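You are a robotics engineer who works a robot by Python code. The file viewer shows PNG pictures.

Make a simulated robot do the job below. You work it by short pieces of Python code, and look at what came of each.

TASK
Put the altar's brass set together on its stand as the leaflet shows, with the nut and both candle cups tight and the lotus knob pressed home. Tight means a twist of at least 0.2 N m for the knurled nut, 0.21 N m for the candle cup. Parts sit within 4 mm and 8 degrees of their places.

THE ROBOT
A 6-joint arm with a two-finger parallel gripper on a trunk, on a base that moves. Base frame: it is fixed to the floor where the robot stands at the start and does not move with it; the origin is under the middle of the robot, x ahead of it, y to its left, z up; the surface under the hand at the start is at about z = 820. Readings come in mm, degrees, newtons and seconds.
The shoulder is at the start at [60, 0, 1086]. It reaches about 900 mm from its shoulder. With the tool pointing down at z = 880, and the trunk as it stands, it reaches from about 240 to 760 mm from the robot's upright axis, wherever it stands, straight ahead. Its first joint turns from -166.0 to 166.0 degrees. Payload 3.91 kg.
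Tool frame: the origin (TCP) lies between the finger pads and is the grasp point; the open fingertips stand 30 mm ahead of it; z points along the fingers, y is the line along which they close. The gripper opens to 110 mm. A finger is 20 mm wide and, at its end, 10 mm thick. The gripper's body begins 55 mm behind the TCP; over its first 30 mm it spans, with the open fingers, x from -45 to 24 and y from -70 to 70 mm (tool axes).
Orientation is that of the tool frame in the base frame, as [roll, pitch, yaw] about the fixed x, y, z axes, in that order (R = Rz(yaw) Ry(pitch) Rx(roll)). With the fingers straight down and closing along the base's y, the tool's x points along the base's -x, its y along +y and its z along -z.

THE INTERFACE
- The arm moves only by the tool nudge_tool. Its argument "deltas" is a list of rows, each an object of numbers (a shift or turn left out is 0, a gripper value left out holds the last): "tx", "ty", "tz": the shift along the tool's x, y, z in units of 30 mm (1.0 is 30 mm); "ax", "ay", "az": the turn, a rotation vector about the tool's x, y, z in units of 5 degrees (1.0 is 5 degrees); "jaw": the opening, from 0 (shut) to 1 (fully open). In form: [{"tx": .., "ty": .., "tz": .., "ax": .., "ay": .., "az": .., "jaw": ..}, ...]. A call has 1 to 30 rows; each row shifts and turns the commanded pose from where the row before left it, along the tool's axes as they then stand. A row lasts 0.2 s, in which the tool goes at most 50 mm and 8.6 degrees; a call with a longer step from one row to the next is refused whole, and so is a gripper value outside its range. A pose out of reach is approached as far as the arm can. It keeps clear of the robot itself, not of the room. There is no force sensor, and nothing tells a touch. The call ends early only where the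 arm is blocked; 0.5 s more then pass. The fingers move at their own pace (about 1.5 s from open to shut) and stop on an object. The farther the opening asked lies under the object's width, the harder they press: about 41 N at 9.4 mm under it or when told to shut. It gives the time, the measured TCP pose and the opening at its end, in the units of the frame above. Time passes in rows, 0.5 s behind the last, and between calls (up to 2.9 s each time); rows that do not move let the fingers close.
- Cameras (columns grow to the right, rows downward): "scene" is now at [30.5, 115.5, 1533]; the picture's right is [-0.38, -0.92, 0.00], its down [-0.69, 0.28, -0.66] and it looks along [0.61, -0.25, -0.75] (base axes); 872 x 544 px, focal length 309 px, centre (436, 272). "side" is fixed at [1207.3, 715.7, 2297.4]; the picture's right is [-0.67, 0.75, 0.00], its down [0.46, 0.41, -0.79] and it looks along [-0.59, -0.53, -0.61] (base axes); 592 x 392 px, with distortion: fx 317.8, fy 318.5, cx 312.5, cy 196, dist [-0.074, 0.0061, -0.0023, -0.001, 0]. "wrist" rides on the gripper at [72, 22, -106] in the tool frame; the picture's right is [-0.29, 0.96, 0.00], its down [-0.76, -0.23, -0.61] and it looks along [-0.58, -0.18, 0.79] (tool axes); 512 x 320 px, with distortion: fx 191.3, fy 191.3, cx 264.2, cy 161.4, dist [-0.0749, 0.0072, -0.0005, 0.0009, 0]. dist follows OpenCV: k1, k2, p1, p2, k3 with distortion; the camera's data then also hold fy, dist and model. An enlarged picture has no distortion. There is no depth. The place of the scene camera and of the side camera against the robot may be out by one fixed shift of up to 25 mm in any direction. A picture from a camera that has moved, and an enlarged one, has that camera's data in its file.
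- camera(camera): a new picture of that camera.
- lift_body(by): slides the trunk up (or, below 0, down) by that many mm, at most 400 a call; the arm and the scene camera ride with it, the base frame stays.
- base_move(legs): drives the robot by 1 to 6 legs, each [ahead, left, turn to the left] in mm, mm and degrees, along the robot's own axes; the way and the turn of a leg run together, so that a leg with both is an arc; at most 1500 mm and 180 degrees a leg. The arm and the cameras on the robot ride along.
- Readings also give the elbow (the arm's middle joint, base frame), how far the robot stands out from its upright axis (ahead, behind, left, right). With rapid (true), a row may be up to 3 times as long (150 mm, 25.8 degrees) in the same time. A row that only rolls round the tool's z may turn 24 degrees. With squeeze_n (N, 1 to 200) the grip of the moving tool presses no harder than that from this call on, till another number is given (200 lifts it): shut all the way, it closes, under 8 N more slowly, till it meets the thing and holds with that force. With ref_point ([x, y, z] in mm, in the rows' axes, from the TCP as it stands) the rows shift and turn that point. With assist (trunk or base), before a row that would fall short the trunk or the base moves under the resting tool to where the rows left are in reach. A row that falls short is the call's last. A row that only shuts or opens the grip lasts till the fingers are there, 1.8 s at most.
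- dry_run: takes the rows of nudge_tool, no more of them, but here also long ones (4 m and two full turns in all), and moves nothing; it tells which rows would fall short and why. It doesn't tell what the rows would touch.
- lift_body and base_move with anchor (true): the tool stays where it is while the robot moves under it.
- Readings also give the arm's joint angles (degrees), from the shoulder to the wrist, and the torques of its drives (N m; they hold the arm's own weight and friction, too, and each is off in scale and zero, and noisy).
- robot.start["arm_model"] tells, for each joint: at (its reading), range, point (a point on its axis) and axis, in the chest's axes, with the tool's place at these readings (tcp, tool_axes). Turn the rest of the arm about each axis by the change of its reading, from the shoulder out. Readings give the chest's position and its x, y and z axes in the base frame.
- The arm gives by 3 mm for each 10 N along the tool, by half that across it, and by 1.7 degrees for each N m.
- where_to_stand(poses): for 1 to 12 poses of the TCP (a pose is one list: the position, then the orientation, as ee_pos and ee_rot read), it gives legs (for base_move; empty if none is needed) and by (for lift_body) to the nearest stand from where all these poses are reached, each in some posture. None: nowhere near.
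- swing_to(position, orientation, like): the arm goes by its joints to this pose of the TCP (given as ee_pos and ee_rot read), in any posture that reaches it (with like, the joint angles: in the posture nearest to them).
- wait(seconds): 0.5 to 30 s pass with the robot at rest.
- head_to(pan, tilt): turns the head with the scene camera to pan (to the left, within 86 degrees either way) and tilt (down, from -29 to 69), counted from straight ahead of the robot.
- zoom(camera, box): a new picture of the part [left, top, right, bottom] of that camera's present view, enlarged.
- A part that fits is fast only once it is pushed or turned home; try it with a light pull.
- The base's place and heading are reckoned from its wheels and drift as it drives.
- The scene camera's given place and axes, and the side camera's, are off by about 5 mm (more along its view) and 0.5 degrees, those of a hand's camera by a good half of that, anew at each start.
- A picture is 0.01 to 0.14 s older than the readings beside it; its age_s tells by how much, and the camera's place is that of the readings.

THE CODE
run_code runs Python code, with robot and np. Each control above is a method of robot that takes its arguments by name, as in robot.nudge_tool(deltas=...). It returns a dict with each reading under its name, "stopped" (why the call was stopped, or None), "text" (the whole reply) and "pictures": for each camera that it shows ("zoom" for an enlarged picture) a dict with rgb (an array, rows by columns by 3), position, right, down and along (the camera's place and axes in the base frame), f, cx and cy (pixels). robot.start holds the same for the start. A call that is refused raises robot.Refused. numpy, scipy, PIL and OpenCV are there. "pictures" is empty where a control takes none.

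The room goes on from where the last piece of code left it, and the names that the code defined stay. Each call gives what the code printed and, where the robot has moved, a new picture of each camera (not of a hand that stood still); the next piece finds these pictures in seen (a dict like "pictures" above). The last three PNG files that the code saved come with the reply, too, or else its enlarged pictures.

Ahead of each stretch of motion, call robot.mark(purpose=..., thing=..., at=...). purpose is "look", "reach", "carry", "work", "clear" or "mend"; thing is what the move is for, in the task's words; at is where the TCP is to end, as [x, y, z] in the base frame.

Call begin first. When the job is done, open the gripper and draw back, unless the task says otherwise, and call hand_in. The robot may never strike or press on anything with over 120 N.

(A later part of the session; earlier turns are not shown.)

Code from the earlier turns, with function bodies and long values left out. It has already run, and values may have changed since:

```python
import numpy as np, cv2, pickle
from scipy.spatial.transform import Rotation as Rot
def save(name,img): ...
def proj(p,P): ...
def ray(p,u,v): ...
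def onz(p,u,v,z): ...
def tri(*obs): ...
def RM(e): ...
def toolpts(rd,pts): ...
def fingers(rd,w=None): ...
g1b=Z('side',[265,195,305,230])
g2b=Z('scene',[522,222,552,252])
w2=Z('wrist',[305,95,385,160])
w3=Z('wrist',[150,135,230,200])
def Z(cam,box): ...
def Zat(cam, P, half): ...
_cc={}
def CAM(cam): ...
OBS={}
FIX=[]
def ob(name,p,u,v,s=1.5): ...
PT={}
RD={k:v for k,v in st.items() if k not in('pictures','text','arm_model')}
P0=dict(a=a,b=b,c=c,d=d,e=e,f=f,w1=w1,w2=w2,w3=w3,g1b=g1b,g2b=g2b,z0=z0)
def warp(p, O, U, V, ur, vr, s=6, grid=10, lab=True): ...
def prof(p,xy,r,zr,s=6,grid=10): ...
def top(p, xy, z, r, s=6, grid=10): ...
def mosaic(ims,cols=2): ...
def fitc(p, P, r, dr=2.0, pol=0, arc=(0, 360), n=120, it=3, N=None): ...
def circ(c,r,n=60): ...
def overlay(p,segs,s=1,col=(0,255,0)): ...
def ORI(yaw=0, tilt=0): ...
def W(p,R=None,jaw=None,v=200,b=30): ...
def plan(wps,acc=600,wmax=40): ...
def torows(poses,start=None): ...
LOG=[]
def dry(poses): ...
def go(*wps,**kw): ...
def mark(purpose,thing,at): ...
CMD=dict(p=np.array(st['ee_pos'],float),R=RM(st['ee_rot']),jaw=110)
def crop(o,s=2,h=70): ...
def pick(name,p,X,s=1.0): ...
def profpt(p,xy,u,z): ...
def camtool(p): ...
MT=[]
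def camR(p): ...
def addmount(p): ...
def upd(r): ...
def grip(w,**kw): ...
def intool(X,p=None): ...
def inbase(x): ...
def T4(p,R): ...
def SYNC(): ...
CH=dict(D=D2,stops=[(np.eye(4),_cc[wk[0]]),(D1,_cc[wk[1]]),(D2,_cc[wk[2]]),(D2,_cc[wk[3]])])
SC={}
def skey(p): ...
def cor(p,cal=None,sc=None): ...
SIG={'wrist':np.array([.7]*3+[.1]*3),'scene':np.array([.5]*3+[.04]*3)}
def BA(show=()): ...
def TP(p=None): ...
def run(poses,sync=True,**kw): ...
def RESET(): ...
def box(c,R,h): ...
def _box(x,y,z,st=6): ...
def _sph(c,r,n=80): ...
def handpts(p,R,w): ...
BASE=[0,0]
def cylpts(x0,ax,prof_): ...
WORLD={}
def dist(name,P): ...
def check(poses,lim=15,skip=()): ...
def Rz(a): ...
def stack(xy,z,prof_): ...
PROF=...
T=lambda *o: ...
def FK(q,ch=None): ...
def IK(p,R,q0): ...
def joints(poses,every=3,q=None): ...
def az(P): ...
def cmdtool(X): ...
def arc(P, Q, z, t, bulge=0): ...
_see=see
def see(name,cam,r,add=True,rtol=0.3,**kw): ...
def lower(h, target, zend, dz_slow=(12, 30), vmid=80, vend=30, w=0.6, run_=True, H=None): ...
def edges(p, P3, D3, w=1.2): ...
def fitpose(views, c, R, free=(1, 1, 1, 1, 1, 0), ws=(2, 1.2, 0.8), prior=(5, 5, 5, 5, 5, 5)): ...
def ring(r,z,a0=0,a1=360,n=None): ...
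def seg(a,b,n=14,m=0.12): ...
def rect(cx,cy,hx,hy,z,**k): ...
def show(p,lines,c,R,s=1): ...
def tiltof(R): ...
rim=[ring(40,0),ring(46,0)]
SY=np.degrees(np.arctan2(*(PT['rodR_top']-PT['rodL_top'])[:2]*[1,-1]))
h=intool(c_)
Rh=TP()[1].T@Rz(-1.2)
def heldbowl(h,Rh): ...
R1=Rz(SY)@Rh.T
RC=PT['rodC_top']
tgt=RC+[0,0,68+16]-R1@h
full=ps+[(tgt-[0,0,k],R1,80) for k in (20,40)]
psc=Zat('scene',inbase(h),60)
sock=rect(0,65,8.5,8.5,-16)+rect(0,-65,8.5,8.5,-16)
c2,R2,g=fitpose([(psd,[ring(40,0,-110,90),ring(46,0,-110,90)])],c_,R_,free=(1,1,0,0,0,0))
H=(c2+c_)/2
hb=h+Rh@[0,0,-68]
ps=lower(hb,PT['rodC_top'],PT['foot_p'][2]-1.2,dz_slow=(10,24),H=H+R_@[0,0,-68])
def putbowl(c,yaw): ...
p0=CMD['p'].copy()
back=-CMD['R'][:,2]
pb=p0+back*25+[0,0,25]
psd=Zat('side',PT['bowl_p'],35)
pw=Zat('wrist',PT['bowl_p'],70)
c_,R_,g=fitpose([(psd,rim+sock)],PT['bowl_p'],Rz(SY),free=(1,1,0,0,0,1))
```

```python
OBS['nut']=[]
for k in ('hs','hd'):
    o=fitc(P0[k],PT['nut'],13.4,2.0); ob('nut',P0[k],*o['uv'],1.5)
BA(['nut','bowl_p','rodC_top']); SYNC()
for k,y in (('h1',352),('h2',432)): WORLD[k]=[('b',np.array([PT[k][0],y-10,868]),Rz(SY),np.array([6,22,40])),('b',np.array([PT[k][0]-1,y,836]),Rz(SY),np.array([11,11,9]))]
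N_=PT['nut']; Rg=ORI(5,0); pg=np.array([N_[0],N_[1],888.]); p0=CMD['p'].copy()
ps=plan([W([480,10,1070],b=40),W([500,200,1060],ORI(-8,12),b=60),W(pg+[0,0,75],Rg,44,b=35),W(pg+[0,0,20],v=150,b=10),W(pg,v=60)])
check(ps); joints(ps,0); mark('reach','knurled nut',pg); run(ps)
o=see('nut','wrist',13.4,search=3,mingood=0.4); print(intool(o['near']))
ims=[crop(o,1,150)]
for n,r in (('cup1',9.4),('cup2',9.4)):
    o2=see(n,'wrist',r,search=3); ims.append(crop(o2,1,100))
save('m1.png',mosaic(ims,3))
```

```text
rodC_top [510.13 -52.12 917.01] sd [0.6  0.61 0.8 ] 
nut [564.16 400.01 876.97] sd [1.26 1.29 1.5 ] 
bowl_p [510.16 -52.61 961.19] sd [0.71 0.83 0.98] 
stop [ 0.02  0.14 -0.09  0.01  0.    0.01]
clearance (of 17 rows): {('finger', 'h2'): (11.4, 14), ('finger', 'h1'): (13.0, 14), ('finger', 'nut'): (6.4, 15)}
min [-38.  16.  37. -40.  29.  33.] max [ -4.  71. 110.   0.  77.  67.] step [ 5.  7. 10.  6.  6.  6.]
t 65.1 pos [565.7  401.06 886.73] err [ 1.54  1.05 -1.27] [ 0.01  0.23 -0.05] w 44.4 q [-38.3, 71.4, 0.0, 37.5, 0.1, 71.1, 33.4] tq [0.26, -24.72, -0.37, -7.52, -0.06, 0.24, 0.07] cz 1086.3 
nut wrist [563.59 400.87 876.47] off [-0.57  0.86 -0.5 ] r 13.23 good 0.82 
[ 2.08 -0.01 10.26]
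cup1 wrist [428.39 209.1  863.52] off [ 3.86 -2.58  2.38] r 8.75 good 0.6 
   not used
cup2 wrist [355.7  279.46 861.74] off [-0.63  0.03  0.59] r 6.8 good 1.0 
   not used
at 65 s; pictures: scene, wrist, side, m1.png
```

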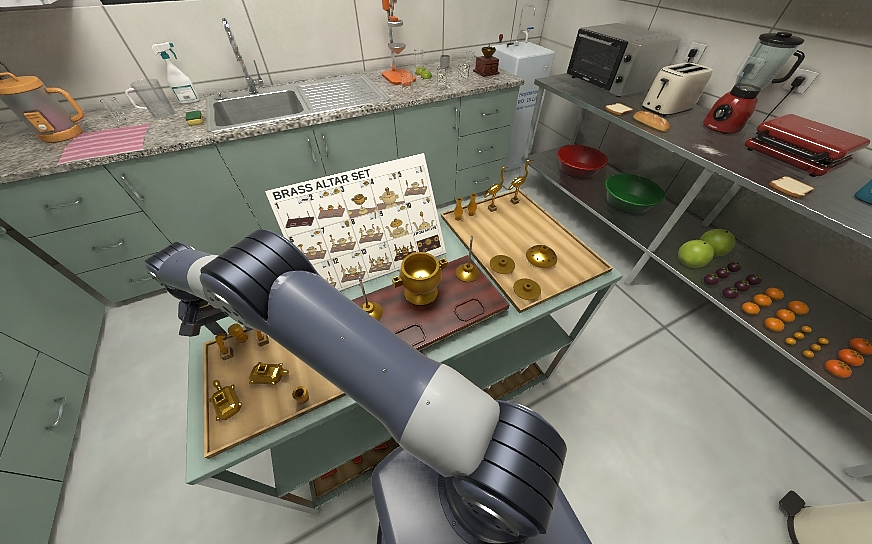

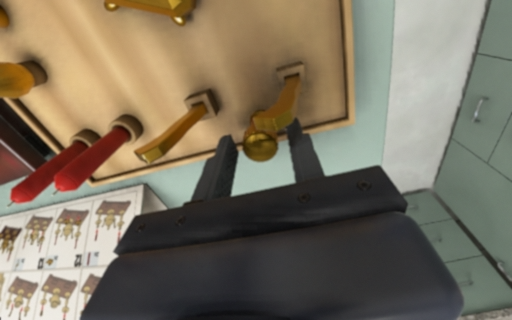

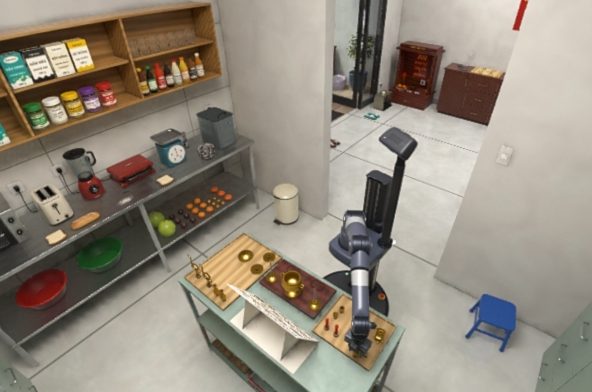

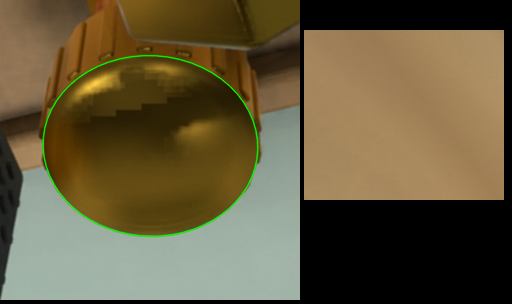

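```python
P0['h1_w']=Zat('wrist',[536,345,875],60); P0['h2_w']=Zat('wrist',[530,425,870],50); P0['c_w']=Zat('wrist',[544,238,875],80)
BA(['nut']); SYNC()
grip(17)
o=see('x','wrist',13.4,P=PT['nut'],search=3,add=False,mingood=0.4); h=intool(o['near']); print(h)
HELD=cylpts(h,[0,0,1],[(14,0),(14,14),(9,25),(11,49)]); del WORLD['nut']
RC=PT['rodC_top']; y0=az(RC)+163; R1=ORI(y0,0); tgt=np.array([RC[0],RC[1],RC[2]+49+18])-R1@h; p0=CMD['p'].copy()
ps=plan([W(p0+[0,0,100],v=150,b=30),W([530,250,1085],ORI(55,0),b=60),W([505,20,1090],ORI(130,0),b=50),W(tgt+[0,0,55],R1,b=25),W(tgt,v=80)])
check(ps); joints(ps,0); mark('carry','knurled nut',tgt-[0,0,22]); run(ps)
ims=[]
H=inbase(h); o=see('held4','wrist',13.4,P=H,search=3,mingood=0.4); ims.append(crop(o,1,150)); print(intool(o['near']))
for cam in ('scene','side'):
    o=see('held4',cam,13.4,P=H,search=3,mingood=0.6); ims.append(crop(o,2,70))
o=see('bowl_p','wrist',40,half=85,search=3); ims.append(show(o['p'],[ring(40,0)],o['c'],np.eye(3)))
for n,r in (('cfL',5.5),('cfR',5.5),('rodL_top',2),('rodR_top',2)): o=see(n,'wrist',r,search=2.5,mingood=0.75,rtol=0.15)
save('m1.png',mosaic(ims,4))
```

```text
nut [563.78 400.62 876.52] sd [0.93 0.83 1.29] 
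stop [ 0.14 -0.24  0.12 -0.01 -0.01 -0.01]
t 65.8 pos [565.26 401.31 886.48] err [ 0.8   1.27 -1.16] [-0.04  0.29 -0.03] w 25.9 q [-38.3, 71.4, 0.0, 37.4, 0.1, 71.3, 33.4] tq [-0.02, -24.47, -0.32, -7.3, -0.03, 0.15, 0.05] cz 1086.3 
x wrist [563.8  400.85 876.49] off [ 0.02  0.24 -0.02] r 13.3 good 0.64 
[ 1.44 -0.32 10.  ]
clearance (of 27 rows): {('finger', 'h1'): (14.1, 0), ('finger', 'h2'): (11.7, 0), ('held', 'h2'): (7.6, 1), ('held', 'tray'): (13.3, 0), ('held', 'bowl'): (-2.4, 25), ('finger', 'bowl'): (2.6, 26)}
min [ -38.   27.   36.    0.   58. -163.] max [ 7. 71. 87.  0. 80. 33.] step [ 3.  5.  5.  0.  3. 11.]
t 71.6 pos [510.23 -51.01 993.01] err [ 1.62  0.71 -0.9 ] [ 0.2   0.02 -0.23] w 25.9 q [6.9, 34.7, 0.0, 87.3, 0.2, 58.0, -163.3] tq [0.33, -16.4, -0.32, -6.5, -0.06, 0.04, 0.03] cz 1085.3 
held4 wrist [511.65 -51.18 983.07] off [-0.03  0.09  0.05] r 13.4 good 0.68 
[ 1.38 -0.39  9.94]
held4 scene [509.85 -54.16 982.23] off [-1.83 -2.89 -0.78] r 13.43 good 0.7 
held4 side [510.68 -53.14 984.66] off [-1.   -1.87  1.64] r 12.93 good 0.43 BAD
   not used
bowl_p wrist [512.31 -49.48 961.49] off [2.21 2.98 0.3 ] r 39.79 good 0.85 
cfL wrist [498.82  94.21 883.94] off [2.08 1.08 0.32] r 5.07 good 0.43 BAD
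   not used
cfR wrist [ 519.88 -197.69  884.09] off [-3.06 -0.22  0.79] r 5.52 good 0.44 BAD
   not used
rodL_top wrist [497.84  92.76 993.35] off [ 1.04 -0.72 -2.  ] r 1.52 good 0.69 BAD
   not used
rodR_top wrist [ 524.99 -198.04  995.08] off [ 2.03 -0.67 -0.27] r 1.62 good 0.52 BAD
   not used
at 72 s; pictures: scene, wrist, side, m1.png
```

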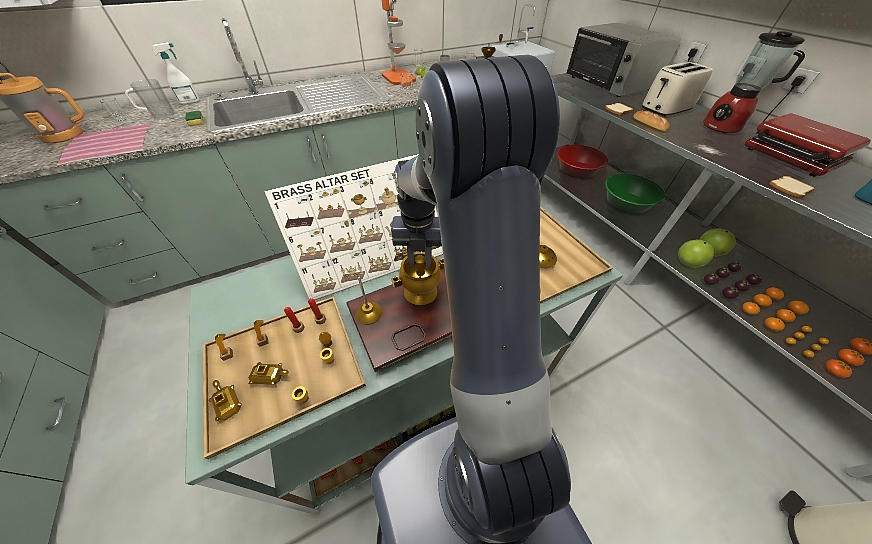

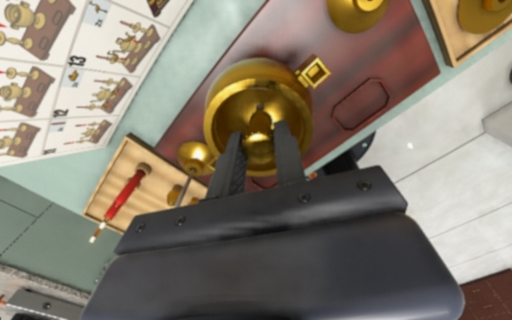

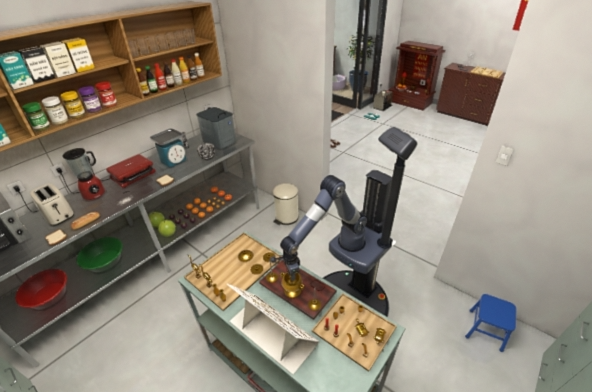

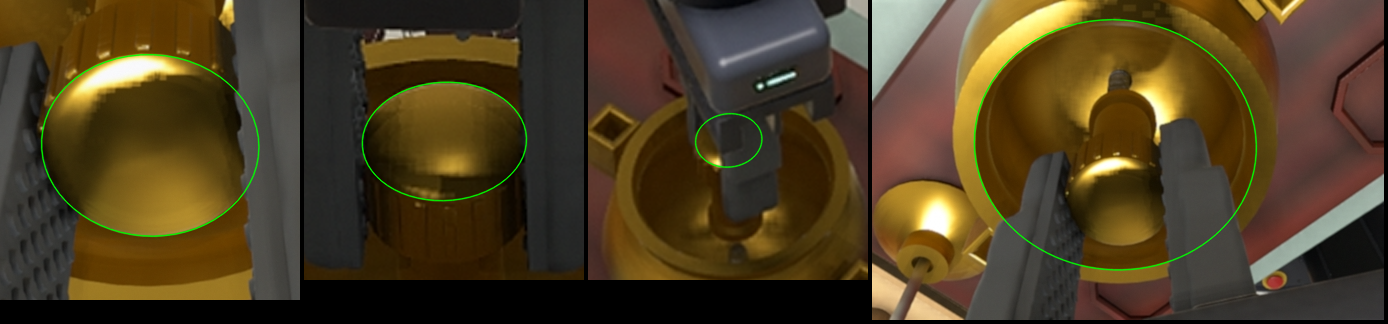

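```python
ims=[]
for n,r in (('cfL',5.5),('cfR',5.5),('rodL_top',2),('pan2',5.5),('pan1',5.5)):
    o=see(n,'wrist',r,P=PT[n]+[2.2,3,0],search=2,mingood=0.55,rtol=0.25); ims.append(crop(o,2,60))
save('m1.png',mosaic(ims,5))
BA(['cal','rodC_top','bowl_p','held4','rodL_top','rodR_top','cfL','cfR']); SYNC(); print(CH['res'][-6:])
```

```text
cfL wrist [500.38  96.33 883.35] off [ 1.45  0.2  -0.27] r 5.49 good 0.83 
cfR wrist [ 525.78 -193.8   882.91] off [ 0.63  0.67 -0.39] r 5.39 good 0.59 
rodL_top wrist [497.97  95.1  993.48] off [-1.03 -1.38 -1.88] r 2.46 good 0.62 
   not used
pan2 wrist [ 424.56 -331.26  846.59] off [-0.44  1.26 -0.86] r 4.93 good 0.55 
   not used
pan1 wrist [ 533.69 -318.91  848.47] off [ 0.07 -1.25  1.03] r 5.54 good 0.42 BAD
   not used
rodR_top [ 523.45 -196.68  995.6 ] sd [0.46 0.55 0.69] 
rodC_top [510.48 -51.2  917.14] sd [0.48 0.48 0.76] 
rodL_top [497.14  94.36 995.59] sd [0.53 0.53 0.7 ] 
cfL [498.53  94.19 883.41] sd [0.66 0.81 0.85] 
cfR [ 524.84 -194.57  885.61] sd [0.54 0.99 1.22] 
bowl_p [510.8  -51.41 961.78] sd [0.48 0.47 0.78] 
held4 [510.02 -52.93 982.97] sd [0.54 0.57 0.97] 
{'scene': array([ -6.85,  -6.7 , -18.8 ,  -0.06,   0.25,   0.2 ]), 'side': array([  0.19,  -6.71, -20.64,   0.13,   0.09,   0.04]), 'wrist': array([ 2.88, -2.04, -5.22,  0.26, -0.09, -0.3 ])} sd [1.23 1.15 1.19 0.08 0.09 0.07 3.19 2.23 2.48 0.09 0.1  0.07 0.43 0.49
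 0.62 0.09 0.07 0.07]
stop [-0.85 -0.85 -0.3  -0.06  0.04  0.06]
[[ 2.29  0.65  0.17 -0.03  0.25  0.12]
 [-0.7  -0.5  -0.02 -0.02 -0.1  -0.07]
 [ 1.02 -1.15  1.43  0.08  0.31  0.13]
 [-0.18 -1.17 -0.54  0.15  0.21  0.25]
 [ 1.06  0.9  -0.77  0.02  0.22 -0.01]
 [ 0.49 -0.35 -1.17  0.13  0.05 -0.15]]
at 72 s; pictures: m1.png
```

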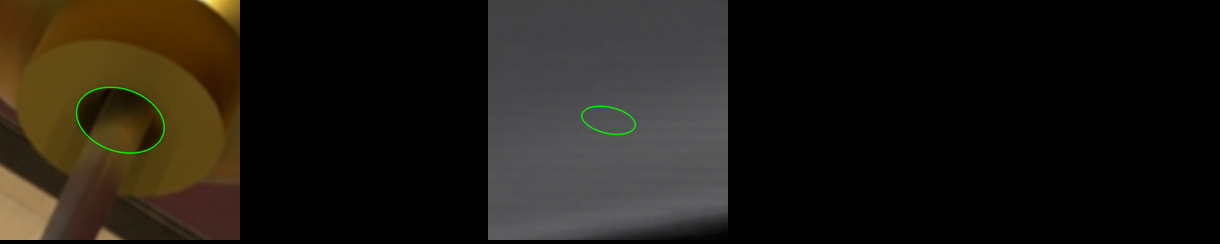

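```python
OBS['cfR'].pop()
_see2=see
def see(name,cam,r,add=True,**kw):
    o=_see2(name,cam,r,add=False,**kw); H_,W_=o['p']['rgb'].shape[:2]; u,v=o['uv']
    o['ok']=o['ok'] and 10<u<W_-10 and 10<v<H_-10
    if add and o['ok']: ob(name,o['p'],*o['uv'],0.5)
    elif add: print('   not used')
    return o
tm=np.mean([m[0] for m in MT],0); print('mount',tm,np.std([m[0] for m in MT],0),len(MT))
E1=[];E2=[];E3=[]
for rd,cmd,p,R in LOG[3:]:
    w=_cc[('wrist',rd['time_s'])]; s=SC.pop(skey(w),None); raw=TP(w)[0]
    if s is not None: SC[skey(w)]=s
    T=FK(rd['joint angles'],np.array([0.6,-0.1,rd['chest position'][2]]))
    E1.append(np.array(rd['ee_pos'])-cmd['p']); E2.append(raw-cmd['p']); E3.append(T[:3,3]-cmd['p'])
E1,E2,E3=map(np.array,(E1,E2,E3))
print('ee',E1.mean(0),E1.std(0),'cam',E2.mean(0),E2.std(0),'fk',E3.mean(0),E3.std(0))
print('ee-cam',(E1-E2).std(0),'ee-fk',(E1-E3).std(0),'cam-fk',(E2-E3).std(0))
```

```text
mount [  72.2    22.81 -106.87] [0.89 0.71 0.74] 29
ee [ 0.52 -0.72 -0.2 ] [0.64 1.26 1.  ] cam [ 0.52 -0.54 -0.16] [0.94 1.13 1.13] fk [ 0.23 -0.81  0.55] [0.72 1.04 0.94]
ee-cam [0.84 0.7  0.95] ee-fk [0.7  0.78 0.92] cam-fk [0.68 1.05 1.  ]
at 72 s; pictures: none, as the robot has not moved
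```

```python
SC0={}
def mount(): return np.mean([m[0] for m in MT],0),Rot.from_matrix(np.array([m[1] for m in MT])).mean().as_matrix()
FKOFF=(E1.mean(0)+E2.mean(0))/2-E3.mean(0)
def prior(w):
    rd=w['rd']; t,Rm=mount(); Rc=camR(w); Re=RM(rd['ee_rot'])
    dr=Rot.from_matrix(Re@Rm@Rc.T).as_rotvec()*0.5; Rt=Rot.from_rotvec(dr).as_matrix()@Rc@Rm.T
    fk=FK(rd['joint angles'],np.array([0.6+BASE[0],-0.1+BASE[1],rd['chest position'][2]]))[:3,3]+FKOFF
    pe=np.array(rd['ee_pos'])+Rt@t; pf=fk+Rt@t
    pm=0.4*w['position']+0.4*pe+0.2*pf if np.linalg.norm(pf-pe)<3.5 and not any(BASE) else 0.5*w['position']+0.5*pe
    SC0[skey(w)]=np.concatenate([pm-w['position'],np.degrees(dr)]); SC[skey(w)]=SC0[skey(w)].copy()
for k in list(_cc):
    if k[0]=='wrist': prior(_cc[k])
src=open('lib7.py').read()
i0=src.index('def BA'); i1=src.index('def TP')
exec(src[i0:i1].replace("(x[21:o1].reshape(-1,6)/sig)","((x[21:o1].reshape(-1,6)-np.array([SC0.get(k,np.zeros(6)) for k in keys]))/sig)"))
SIG['wrist']=np.array([.45]*3+[.08]*3)
def upd(r):
    RD.clear(); RD.update({k:v for k,v in r.items() if k not in('pictures','text')})
    for k,p in r['pictures'].items(): p['cam']=k; p['rd']=dict(RD); _cc[(k,RD['time_s'])]=p
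    addmount(CAM('wrist')); prior(CAM('wrist')); p,R=TP()
    e=p-CMD['p']; a=np.degrees(Rot.from_matrix(R@CMD['R'].T).as_rotvec())
    LOG.append((dict(RD),dict(CMD),p,R))
    print('t',r['time_s'],'pos',p,'err',e,a,'w',r['width'],'q',r['joint angles'],'tq',r['joint torques'],'STOP: '+str(r['stopped']) if r['stopped'] else '')
def refix():
    w0=_cc[('wrist',0.0)]; t,Rm=mount(); R=camR(w0)@Rm.T; p=w0['position']-R@t   # the tool as the raw start picture has it
    p2,R2=TP(w0)
    FIX[:]=[(g2b,p2+R2@[0,65,30],355,340,1.2),(g1b,p2+R2@[-10,65,30],329,336,2.0),(w2,p+R@[0,55,30],166,126,0.6),(w3,p+R@[0,-55,30],315,86,0.6)]
refix()
BA(['cal','rodC_top','bowl_p','held4','rodL_top','rodR_top','cfL','cfR']); SYNC(); print(CH['res'][-6:])
o=see('x','wrist',13.4,P=PT['held4'],add=False); print(intool(o['near']),intool(PT['held4']),cmdtool(PT['held4']))
```

```text
rodR_top [ 523.6  -196.84  995.7 ] sd [0.38 0.47 0.59] 
rodC_top [510.6  -51.4  917.29] sd [0.39 0.38 0.66] 
rodL_top [497.22  94.04 995.67] sd [0.43 0.42 0.6 ] 
cfL [498.78  93.74 883.75] sd [0.5  0.57 0.64] 
bowl_p [510.92 -51.85 961.93] sd [0.38 0.34 0.62] 
held4 [510.08 -53.35 983.02] sd [0.48 0.46 0.91] 
{'scene': array([ -6.65,  -6.84, -19.4 ,  -0.02,   0.26,   0.2 ]), 'side': array([ -0.39,  -7.14, -21.3 ,   0.12,   0.08,   0.05]), 'wrist': array([ 2.96, -1.92, -5.28,  0.24, -0.1 , -0.27])} sd [1.17 1.03 1.12 0.08 0.08 0.06 2.99 1.9  2.27 0.08 0.09 0.07 0.33 0.41
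 0.5  0.08 0.06 0.06]
stop [-0.67 -1.45 -0.31 -0.02  0.02  0.04]
[[ 1.34  1.05 -0.58 -0.05  0.25  0.09]
 [-0.52 -0.71  0.04 -0.04 -0.08 -0.1 ]
 [ 0.7  -0.98  0.83  0.09  0.35  0.1 ]
 [ 0.07 -1.62 -0.66  0.15  0.24  0.18]
 [ 0.92  0.34 -0.35  0.01  0.23 -0.1 ]
 [ 0.75 -0.78 -1.18  0.17  0.06 -0.19]]
x wrist [510.09 -53.33 983.02] off [0.02 0.02 0.  ] r 13.42 good 0.58 BAD
[0.9  0.51 9.69] [0.89 0.53 9.69] [ 1.86  0.93 10.87]
at 72 s; pictures: 262_zoom.png
```

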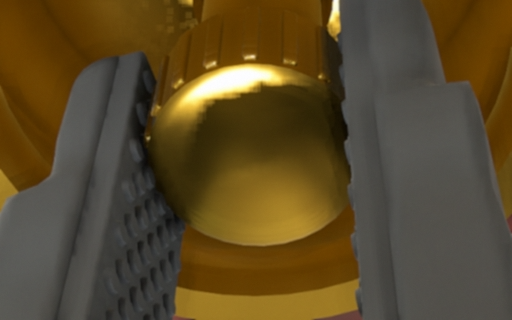

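```python
h=intool(PT['held4']); h[1]=0.2
RC=PT['rodC_top']
dl=np.array([*(RC-PT['held4'])[:2],0]); dl[:2]*=0.9; p0=CMD['p']+dl
ze=RC[2]+49-4+h[2]
ps=plan([W(p0-[0,0,9],v=40,b=3),W([p0[0],p0[1],ze],v=15)]); print(p0,ze); run(ps,sync=False)
def nutstate(P,r=13.4,cams=('wrist','scene'),nm='x'):
    os_=[see(nm,cam,r,P=P,search=2.5,add=False,mingood=0.3) for cam in cams]
    print('in tool',intool(os_[0]['near'])); return os_
os_=nutstate(inbase(h))
o=see('bowl_p','wrist',40,half=85,search=3,add=False)
save('m1.png',mosaic([crop(o_,2,80) for o_ in os_]+[o['p']['rgb']],3))
```

```text
[509.21 -50.   993.89] 971.9851609993842
t 73.1 pos [510.78 -50.65 971.56] err [ 1.57 -0.65 -0.43] [ 0.14  0.01 -0.2 ] w 25.9 q [6.7, 36.8, 0.0, 88.3, 0.2, 54.8, -163.0] tq [0.2, -16.19, -0.26, -6.17, 0.04, 0.17, 0.07] 
x wrist [511.46 -51.42 961.78] off [-0.06 -0.25 -0.09] r 13.41 good 0.72 
x scene [511.23 -51.47 961.7 ] off [-0.29 -0.31 -0.17] r 13.41 good 0.6 
in tool [0.94 0.45 9.78]
bowl_p wrist [511.36 -52.08 961.61] off [ 0.44 -0.23 -0.32] r 39.66 good 0.9
at 73 s; pictures: scene, wrist, side, m1.png
```

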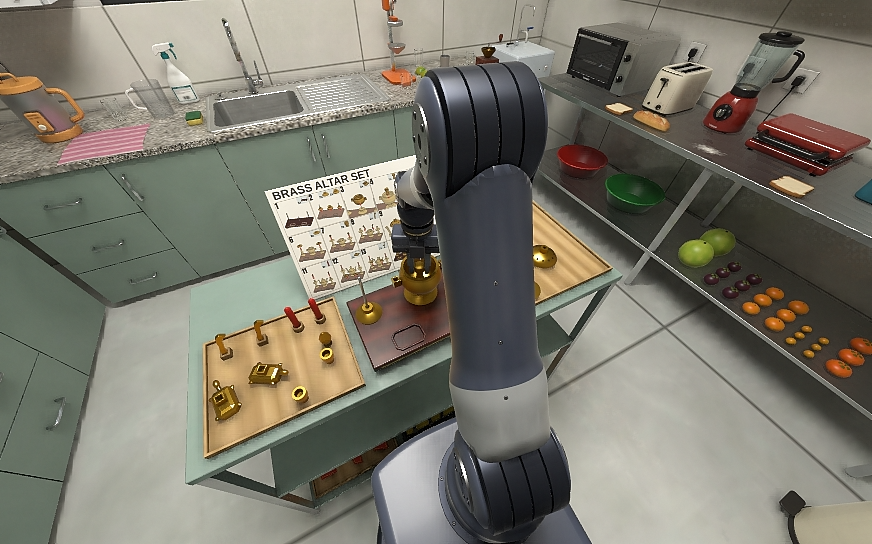

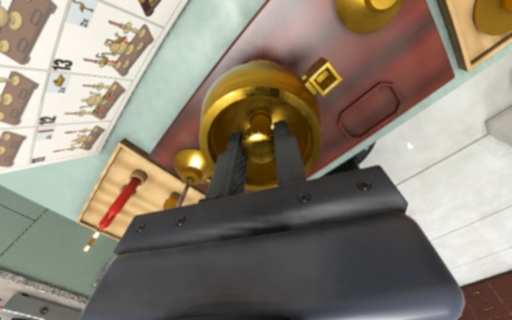

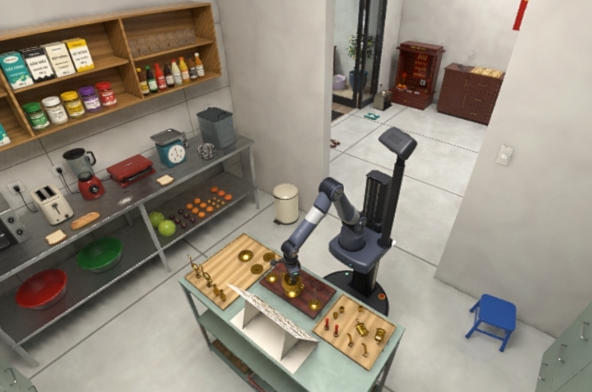

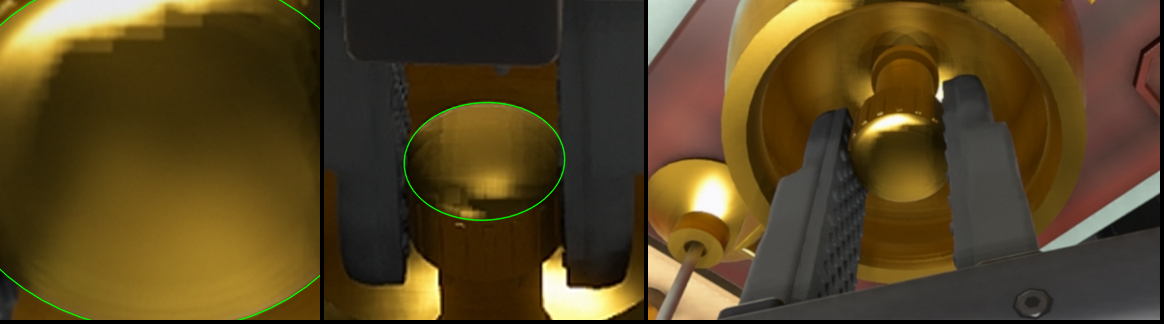

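```python
go(W(CMD['p']+[-0.3,0,-6],v=15),sync=False)
os_=nutstate(inbase(h))
```

```text
t 74.2 pos [510.44 -51.15 965.28] err [ 1.53 -1.15 -0.7 ] [ 0.13 -0.14 -0.2 ] w 25.9 q [6.7, 37.4, 0.0, 88.6, 0.2, 53.8, -163.0] tq [0.11, -16.15, -0.22, -5.8, 0.05, 0.38, 0.0] 
x wrist [511.14 -51.92 955.51] off [-0.06 -0.24 -0.08] r 13.4 good 0.72 
x scene [511.25 -51.2  955.5 ] off [ 0.05  0.47 -0.09] r 13.44 good 0.67 
in tool [0.94 0.44 9.77]
at 74 s; pictures: scene, wrist, side, 272_zoom.png, 274_zoom.png
```

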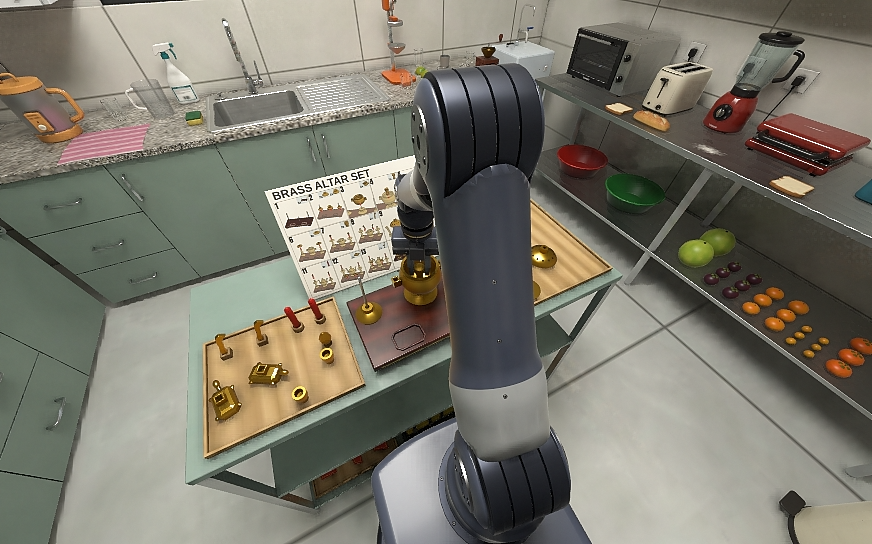

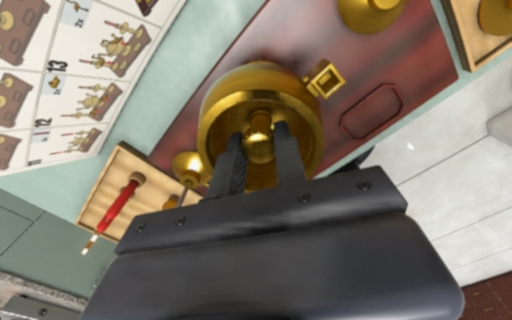

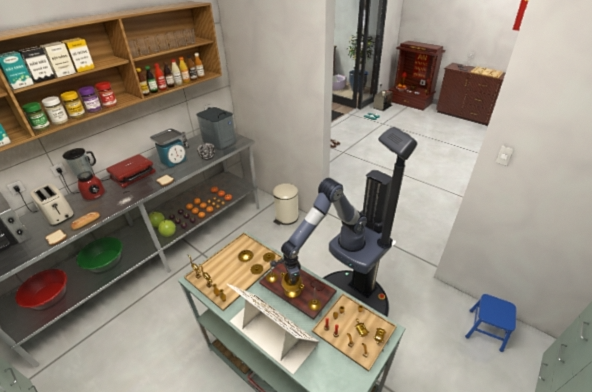

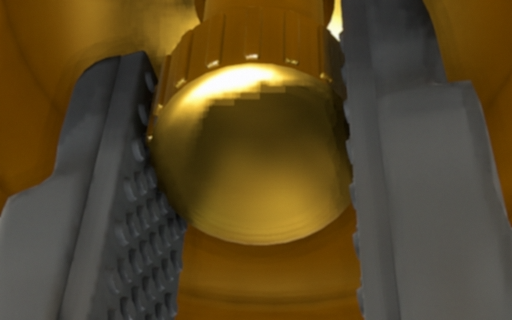

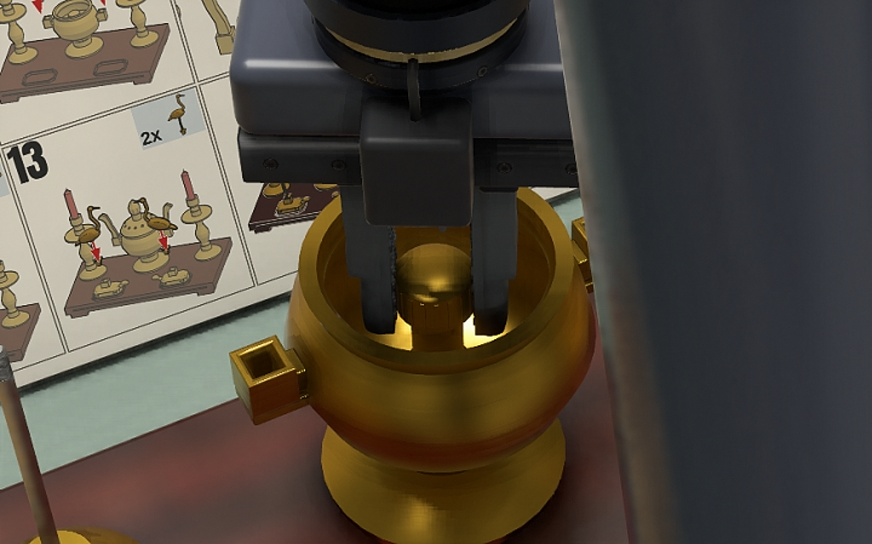

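```python
go(W(CMD['p']+[-0.3,0,-6],v=15),sync=False)
os_=nutstate(inbase(h)); save('m1.png',mosaic([crop(o_,1,100) for o_ in os_],3))
```

```text
t 74.9 pos [510.2  -50.68 964.11] err [ 1.59 -0.68  4.13] [ 0.04 -0.11 -0.18] w 25.9 q [6.6, 37.7, 0.0, 88.6, 0.1, 53.5, -162.9] tq [0.04, -11.25, -0.49, -2.9, 0.05, 0.48, -0.03] 
x wrist [511.03 -51.49 954.26] off [ 0.07 -0.28 -0.16] r 13.36 good 0.72 
x scene [510.55 -51.4  954.13] off [-0.4  -0.19 -0.3 ] r 13.46 good 0.64 
in tool [1.07 0.43 9.85]
at 75 s; pictures: scene, wrist, side, m1.png
```

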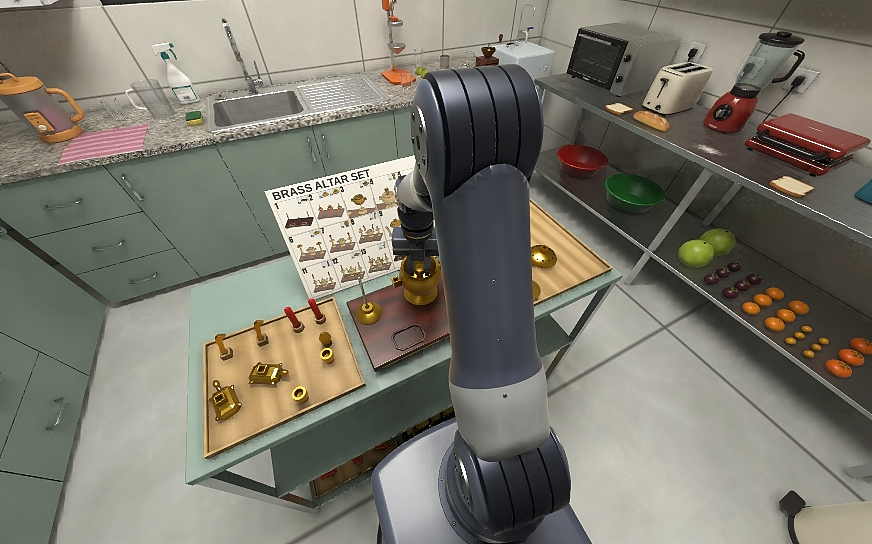

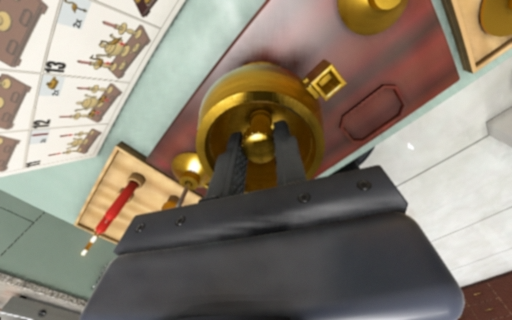

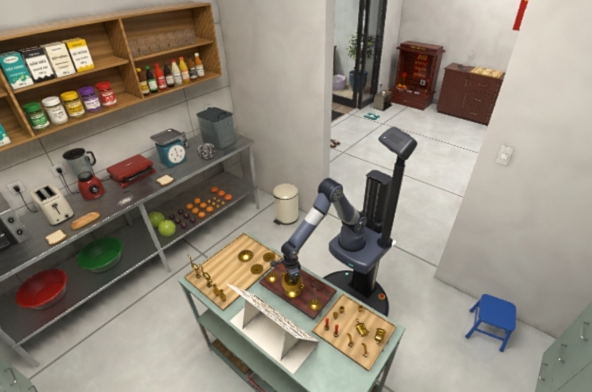

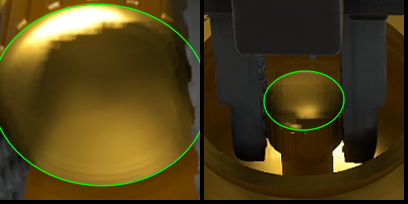

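```python
def roll(deg,ref=(0,0,0),step=20,hold=0,jaw=None,**kw):
    n=max(1,int(np.ceil(abs(deg)/step))); w=np.ones(n+1); w[0]=w[-1]=0.5
    if n<2: w=np.ones(1)
    a=deg*w/w.sum(); j=CMD['jaw'] if jaw is None else jaw
    rows=[dict(az=float(x/5),jaw=float(j/110)) for x in a]+[dict(jaw=float(j/110))]*hold
    if np.any(ref): kw['ref_point']=[float(x) for x in ref]
    r=robot.nudge_tool(deltas=rows,**kw)
    R=Rz(deg); ref=np.array(ref,float); T=T4(ref-R@ref,R); CH['D']=CH['D']@T; T=T4(CMD['p'],CMD['R'])@T
    CMD.update(p=T[:3,3].copy(),R=T[:3,:3].copy(),jaw=j); upd(r)
    if r['stopped']: print(r['text']); raise RuntimeError('stopped')
    return r
def headshot(): return Zat('wrist',inbase([0,0,18]),42)['rgb']
mark('work','knurled nut',CMD['p']+[0,0,2])
s0=headshot()
roll(165,ref=(1.0,0.2,0),squeeze_n=24)
os_=nutstate(inbase(h)); s1=headshot()
save('m1.png',mosaic([s0,s1],3))
```

```text
t 77.5 pos [511.77 -51.95 962.84] err [ 1.36 -1.02  2.85] [-0.04 -0.02  0.07] w 26.0 q [6.6, 38.0, 0.0, 88.3, 0.0, 53.6, 1.8] tq [0.53, -11.71, -0.29, -3.66, -0.03, 0.41, 0.09] 
x wrist [510.58 -52.52 953.23] off [-0.34 -0.89  0.09] r 13.21 good 0.45 
x scene [510.95 -51.67 953.18] off [ 0.03 -0.05  0.04] r 13.36 good 0.66 
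in tool [ 1.09 -0.73  9.6 ]
at 77 s; pictures: scene, wrist, side, m1.png
```

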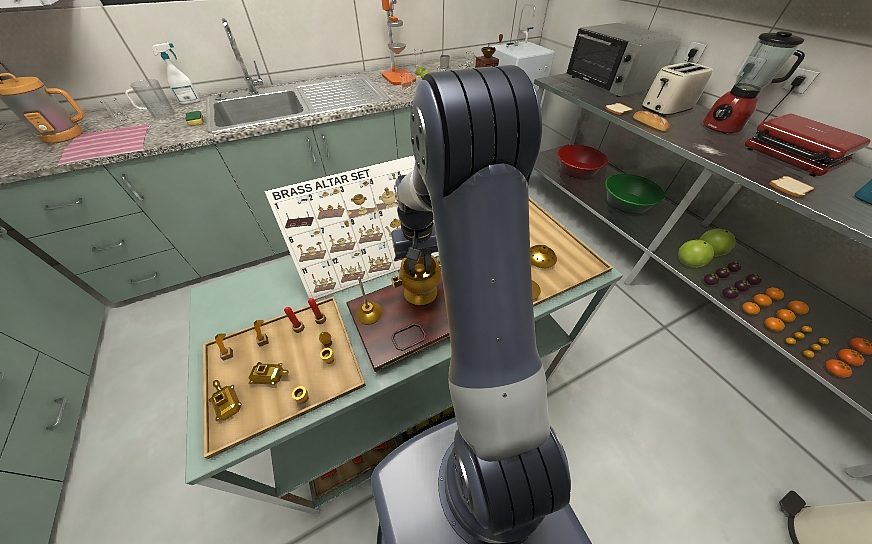

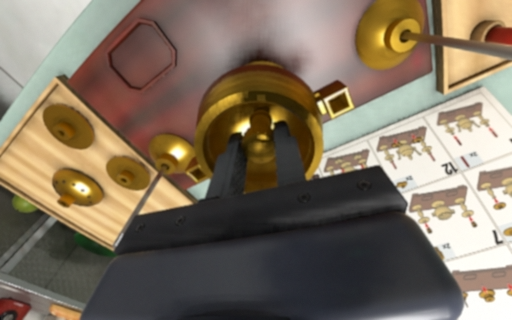

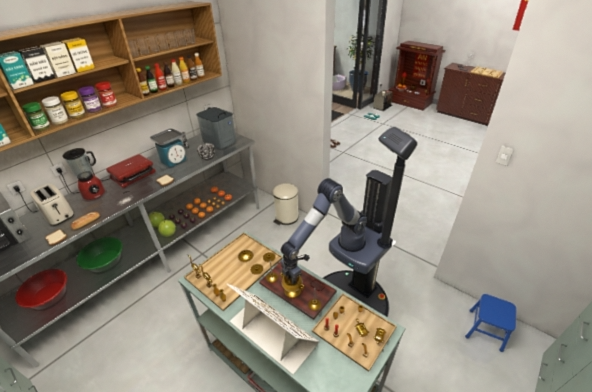

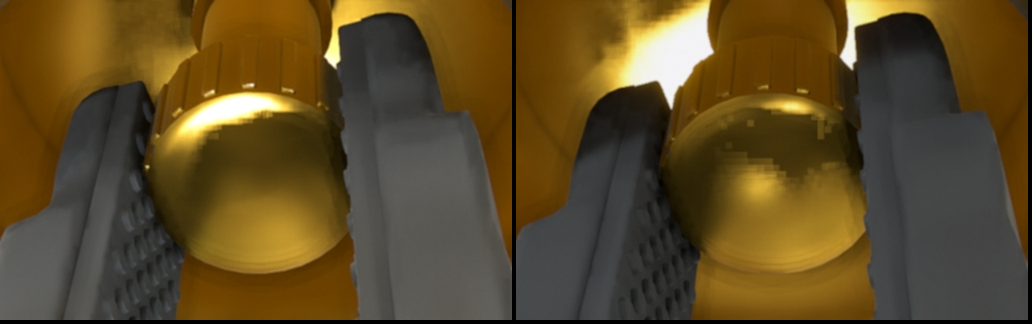

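```python
roll(164,ref=(1.0,0.2,0))
os_=nutstate(inbase(h)); s2=headshot()
save('m1.png',mosaic([s1,s2],3))
```

```text
t 79.9 pos [510.62 -51.34 962.78] err [ 2.19 -0.82  2.8 ] [-0.05 -0.3   0.01] w 25.9 q [6.6, 37.7, 0.0, 88.8, 0.0, 53.2, 166.0] tq [0.32, -12.99, -0.2, -2.78, -0.07, 0.72, 0.11] 
x wrist [511.64 -51.49 953.06] off [ 0.05 -0.06 -0.04] r 13.37 good 0.79 
x scene [510.8  -52.03 952.59] off [-0.79 -0.6  -0.51] r 13.46 good 0.45 
in tool [0.93 0.27 9.73]
at 80 s; pictures: scene, wrist, side, m1.png
```

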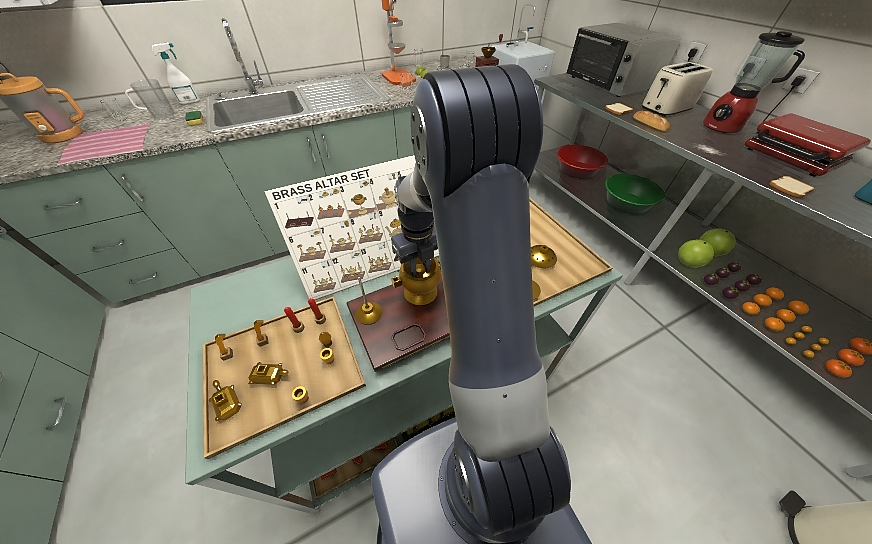

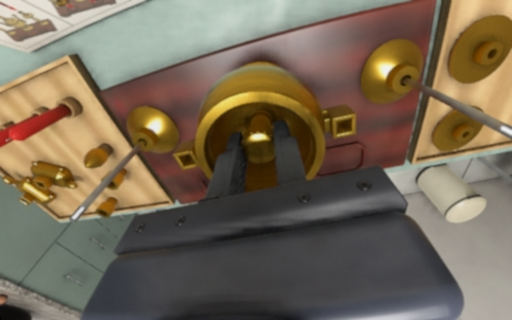

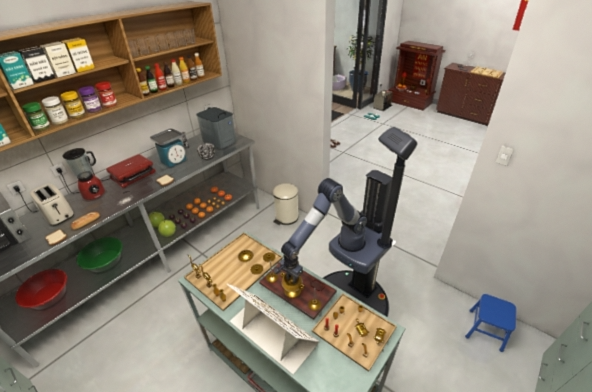

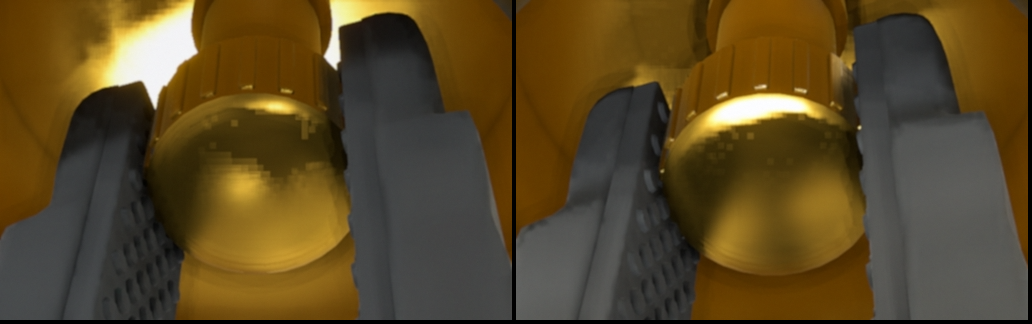

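```python
def rewind(deg,wopen,wshut,ref=(0,0,0),**kw):
    n=int(np.ceil(abs(deg)/23))+1; w=np.ones(n); w[0]=w[-1]=0.5; a=-deg*w/w.sum()
    rows=[dict(jaw=wopen/110)]+[dict(az=float(x/5)) for x in a]+[{'az':0.0},dict(jaw=wshut/110)]
    if np.any(ref): kw['ref_point']=[float(x) for x in ref]
    r=robot.nudge_tool(deltas=rows,**kw)
    R=Rz(-deg); ref=np.array(ref,float); T=T4(ref-R@ref,R); CH['D']=CH['D']@T; T=T4(CMD['p'],CMD['R'])@T
    CMD.update(p=T[:3,3].copy(),R=T[:3,:3].copy(),jaw=wshut); upd(r)
    if r['stopped']: print(r['text']); raise RuntimeError('stopped')
def onaxis(o,xy):
    q=cor(o['p']); d=ray(q,*o['uv']); t=(np.array(xy[:2])-q['position'][:2])@d[:2]/(d[:2]@d[:2]); return q['position']+t*d
def nutz(zg):
    P=np.array([*PT['rodC_top'][:2],zg]); o=_see('x','wrist',13.4,P=P,search=3,add=False,mingood=0.3); b=_see('x','wrist',40,P=PT['bowl_p'],half=85,search=3,add=False)
    zb=PT['bowl_p'][2]; q=cor(b['p']); cb=onz(q,*b['uv'],zb); ax=cb[:2]+(PT['rodC_top']-PT['bowl_p'])[:2]
    print('nut top z',onaxis(o,ax)[2].round(2),'in tool',intool(o['near']))
nutz(953)
rewind(329,37,17,ref=(1.0,0.2,0)); s0=headshot(); nutz(953)
roll(329,ref=(1.0,0.2,0)); s1=headshot(); nutz(952)
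save('m1.png',mosaic([s0,s1],3))
```

```text
x wrist [511.31 -51.42 952.54] off [ 0.71 -0.02 -0.46] r 13.43 good 0.79 
x wrist [511.02 -51.88 961.86] off [ 0.1  -0.03 -0.07] r 39.77 good 0.72 
nut top z 951.7 in tool [ 0.62  0.16 10.25]
t 84.8 pos [509.44 -50.5  959.32] err [ 0.83 -0.5  -0.66] [ 0.04  0.04 -0.28] w 25.9 q [6.5, 38.1, 0.0, 88.8, 0.0, 53.1, -162.7] tq [-0.56, -16.9, -0.21, -7.0, -0.07, -0.32, 0.09] 
x wrist [511.34 -51.59 952.55] off [ 0.74 -0.19 -0.45] r 13.38 good 0.71 
x wrist [510.93 -52.03 961.83] off [ 0.01 -0.18 -0.1 ] r 39.54 good 0.72 
nut top z 951.87 in tool [2.18 0.24 6.77]
t 89.1 pos [509.17 -51.84 958.77] err [ 0.74 -1.33 -1.21] [-0.08  0.11 -0.15] w 25.6 q [6.6, 38.1, 0.0, 89.0, -0.2, 52.9, 166.3] tq [-1.62, -19.58, -0.08, -7.1, 0.19, 0.24, 0.05] 
x wrist [511.08 -51.71 951.64] off [ 0.48 -0.3  -0.36] r 13.4 good 0.77 
x wrist [510.77 -52.22 961.98] off [-0.15 -0.37  0.05] r 39.66 good 0.74 
nut top z 950.69 in tool [1.93 0.1  7.13]
at 89 s; pictures: scene, wrist, side, m1.png
```

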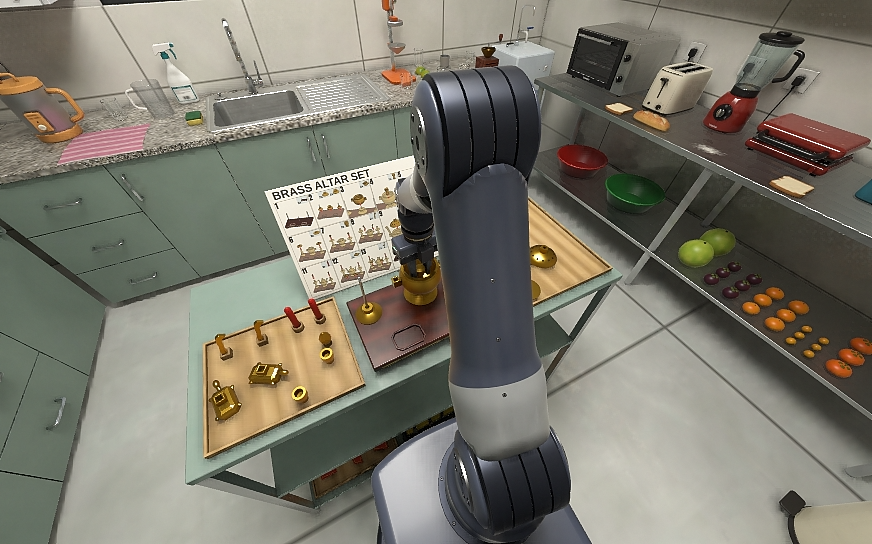

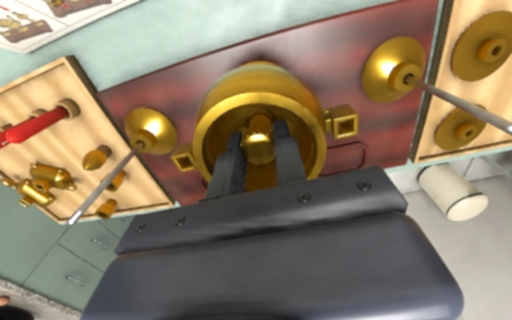

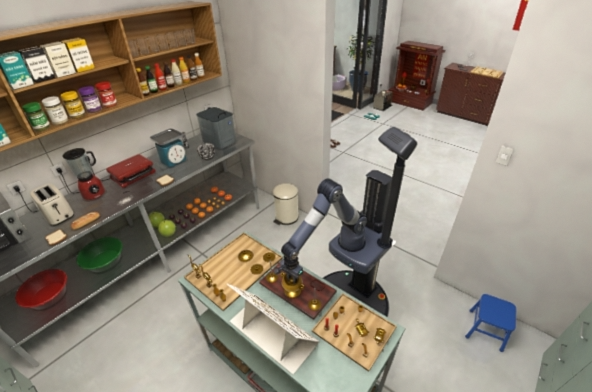

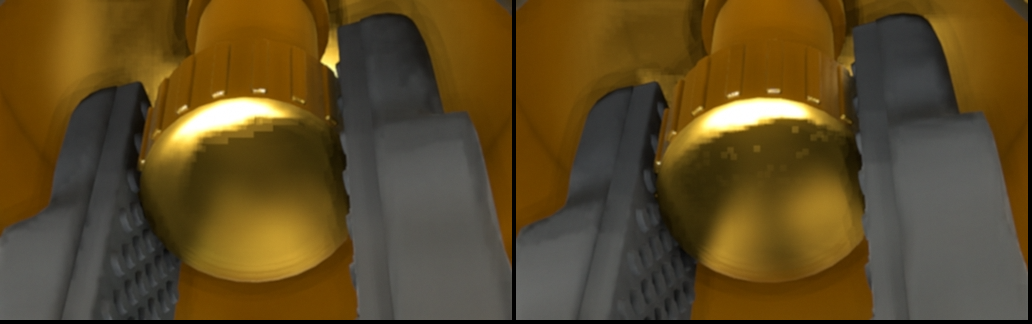

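```python
import io,contextlib
def quiet(f,*a,**k):
    with contextlib.redirect_stdout(io.StringIO()): return f(*a,**k)
_nutz=nutz
def nutz(zg):
    b=io.StringIO()
    with contextlib.redirect_stdout(b): _nutz(zg)
    print(b.getvalue().strip().split('\n')[-1])
rewind(329,37,17,ref=(1.0,0.2,0)); s0=headshot(); nutz(951)
roll(329,ref=(1.3,0.2,0)); s1=headshot(); nutz(950)
save('m1.png',mosaic([s0,s1],3))
```

```text
t 94.1 pos [508.79 -49.82 960.87] err [0.18 0.17 0.88] [-0.06 -0.17 -0.08] w 25.6 q [6.5, 37.7, 0.0, 89.2, 0.0, 52.8, -162.8] tq [-0.91, -15.84, -0.37, -5.94, 0.29, 0.45, -0.02] 
nut top z 950.87 in tool [2.3  0.07 9.75]
t 98.1 pos [508.13 -51.02 959.74] err [-0.28 -0.35 -0.25] [-0.12 -0.12 -0.33] w 25.5 q [6.6, 37.9, 0.0, 89.1, -0.1, 52.9, 166.4] tq [-1.8, -17.04, -0.76, -6.95, 0.71, 0.25, 0.0] 
nut top z 949.33 in tool [2.15 0.19 9.5 ]
at 98 s; pictures: scene, wrist, side, m1.png
```

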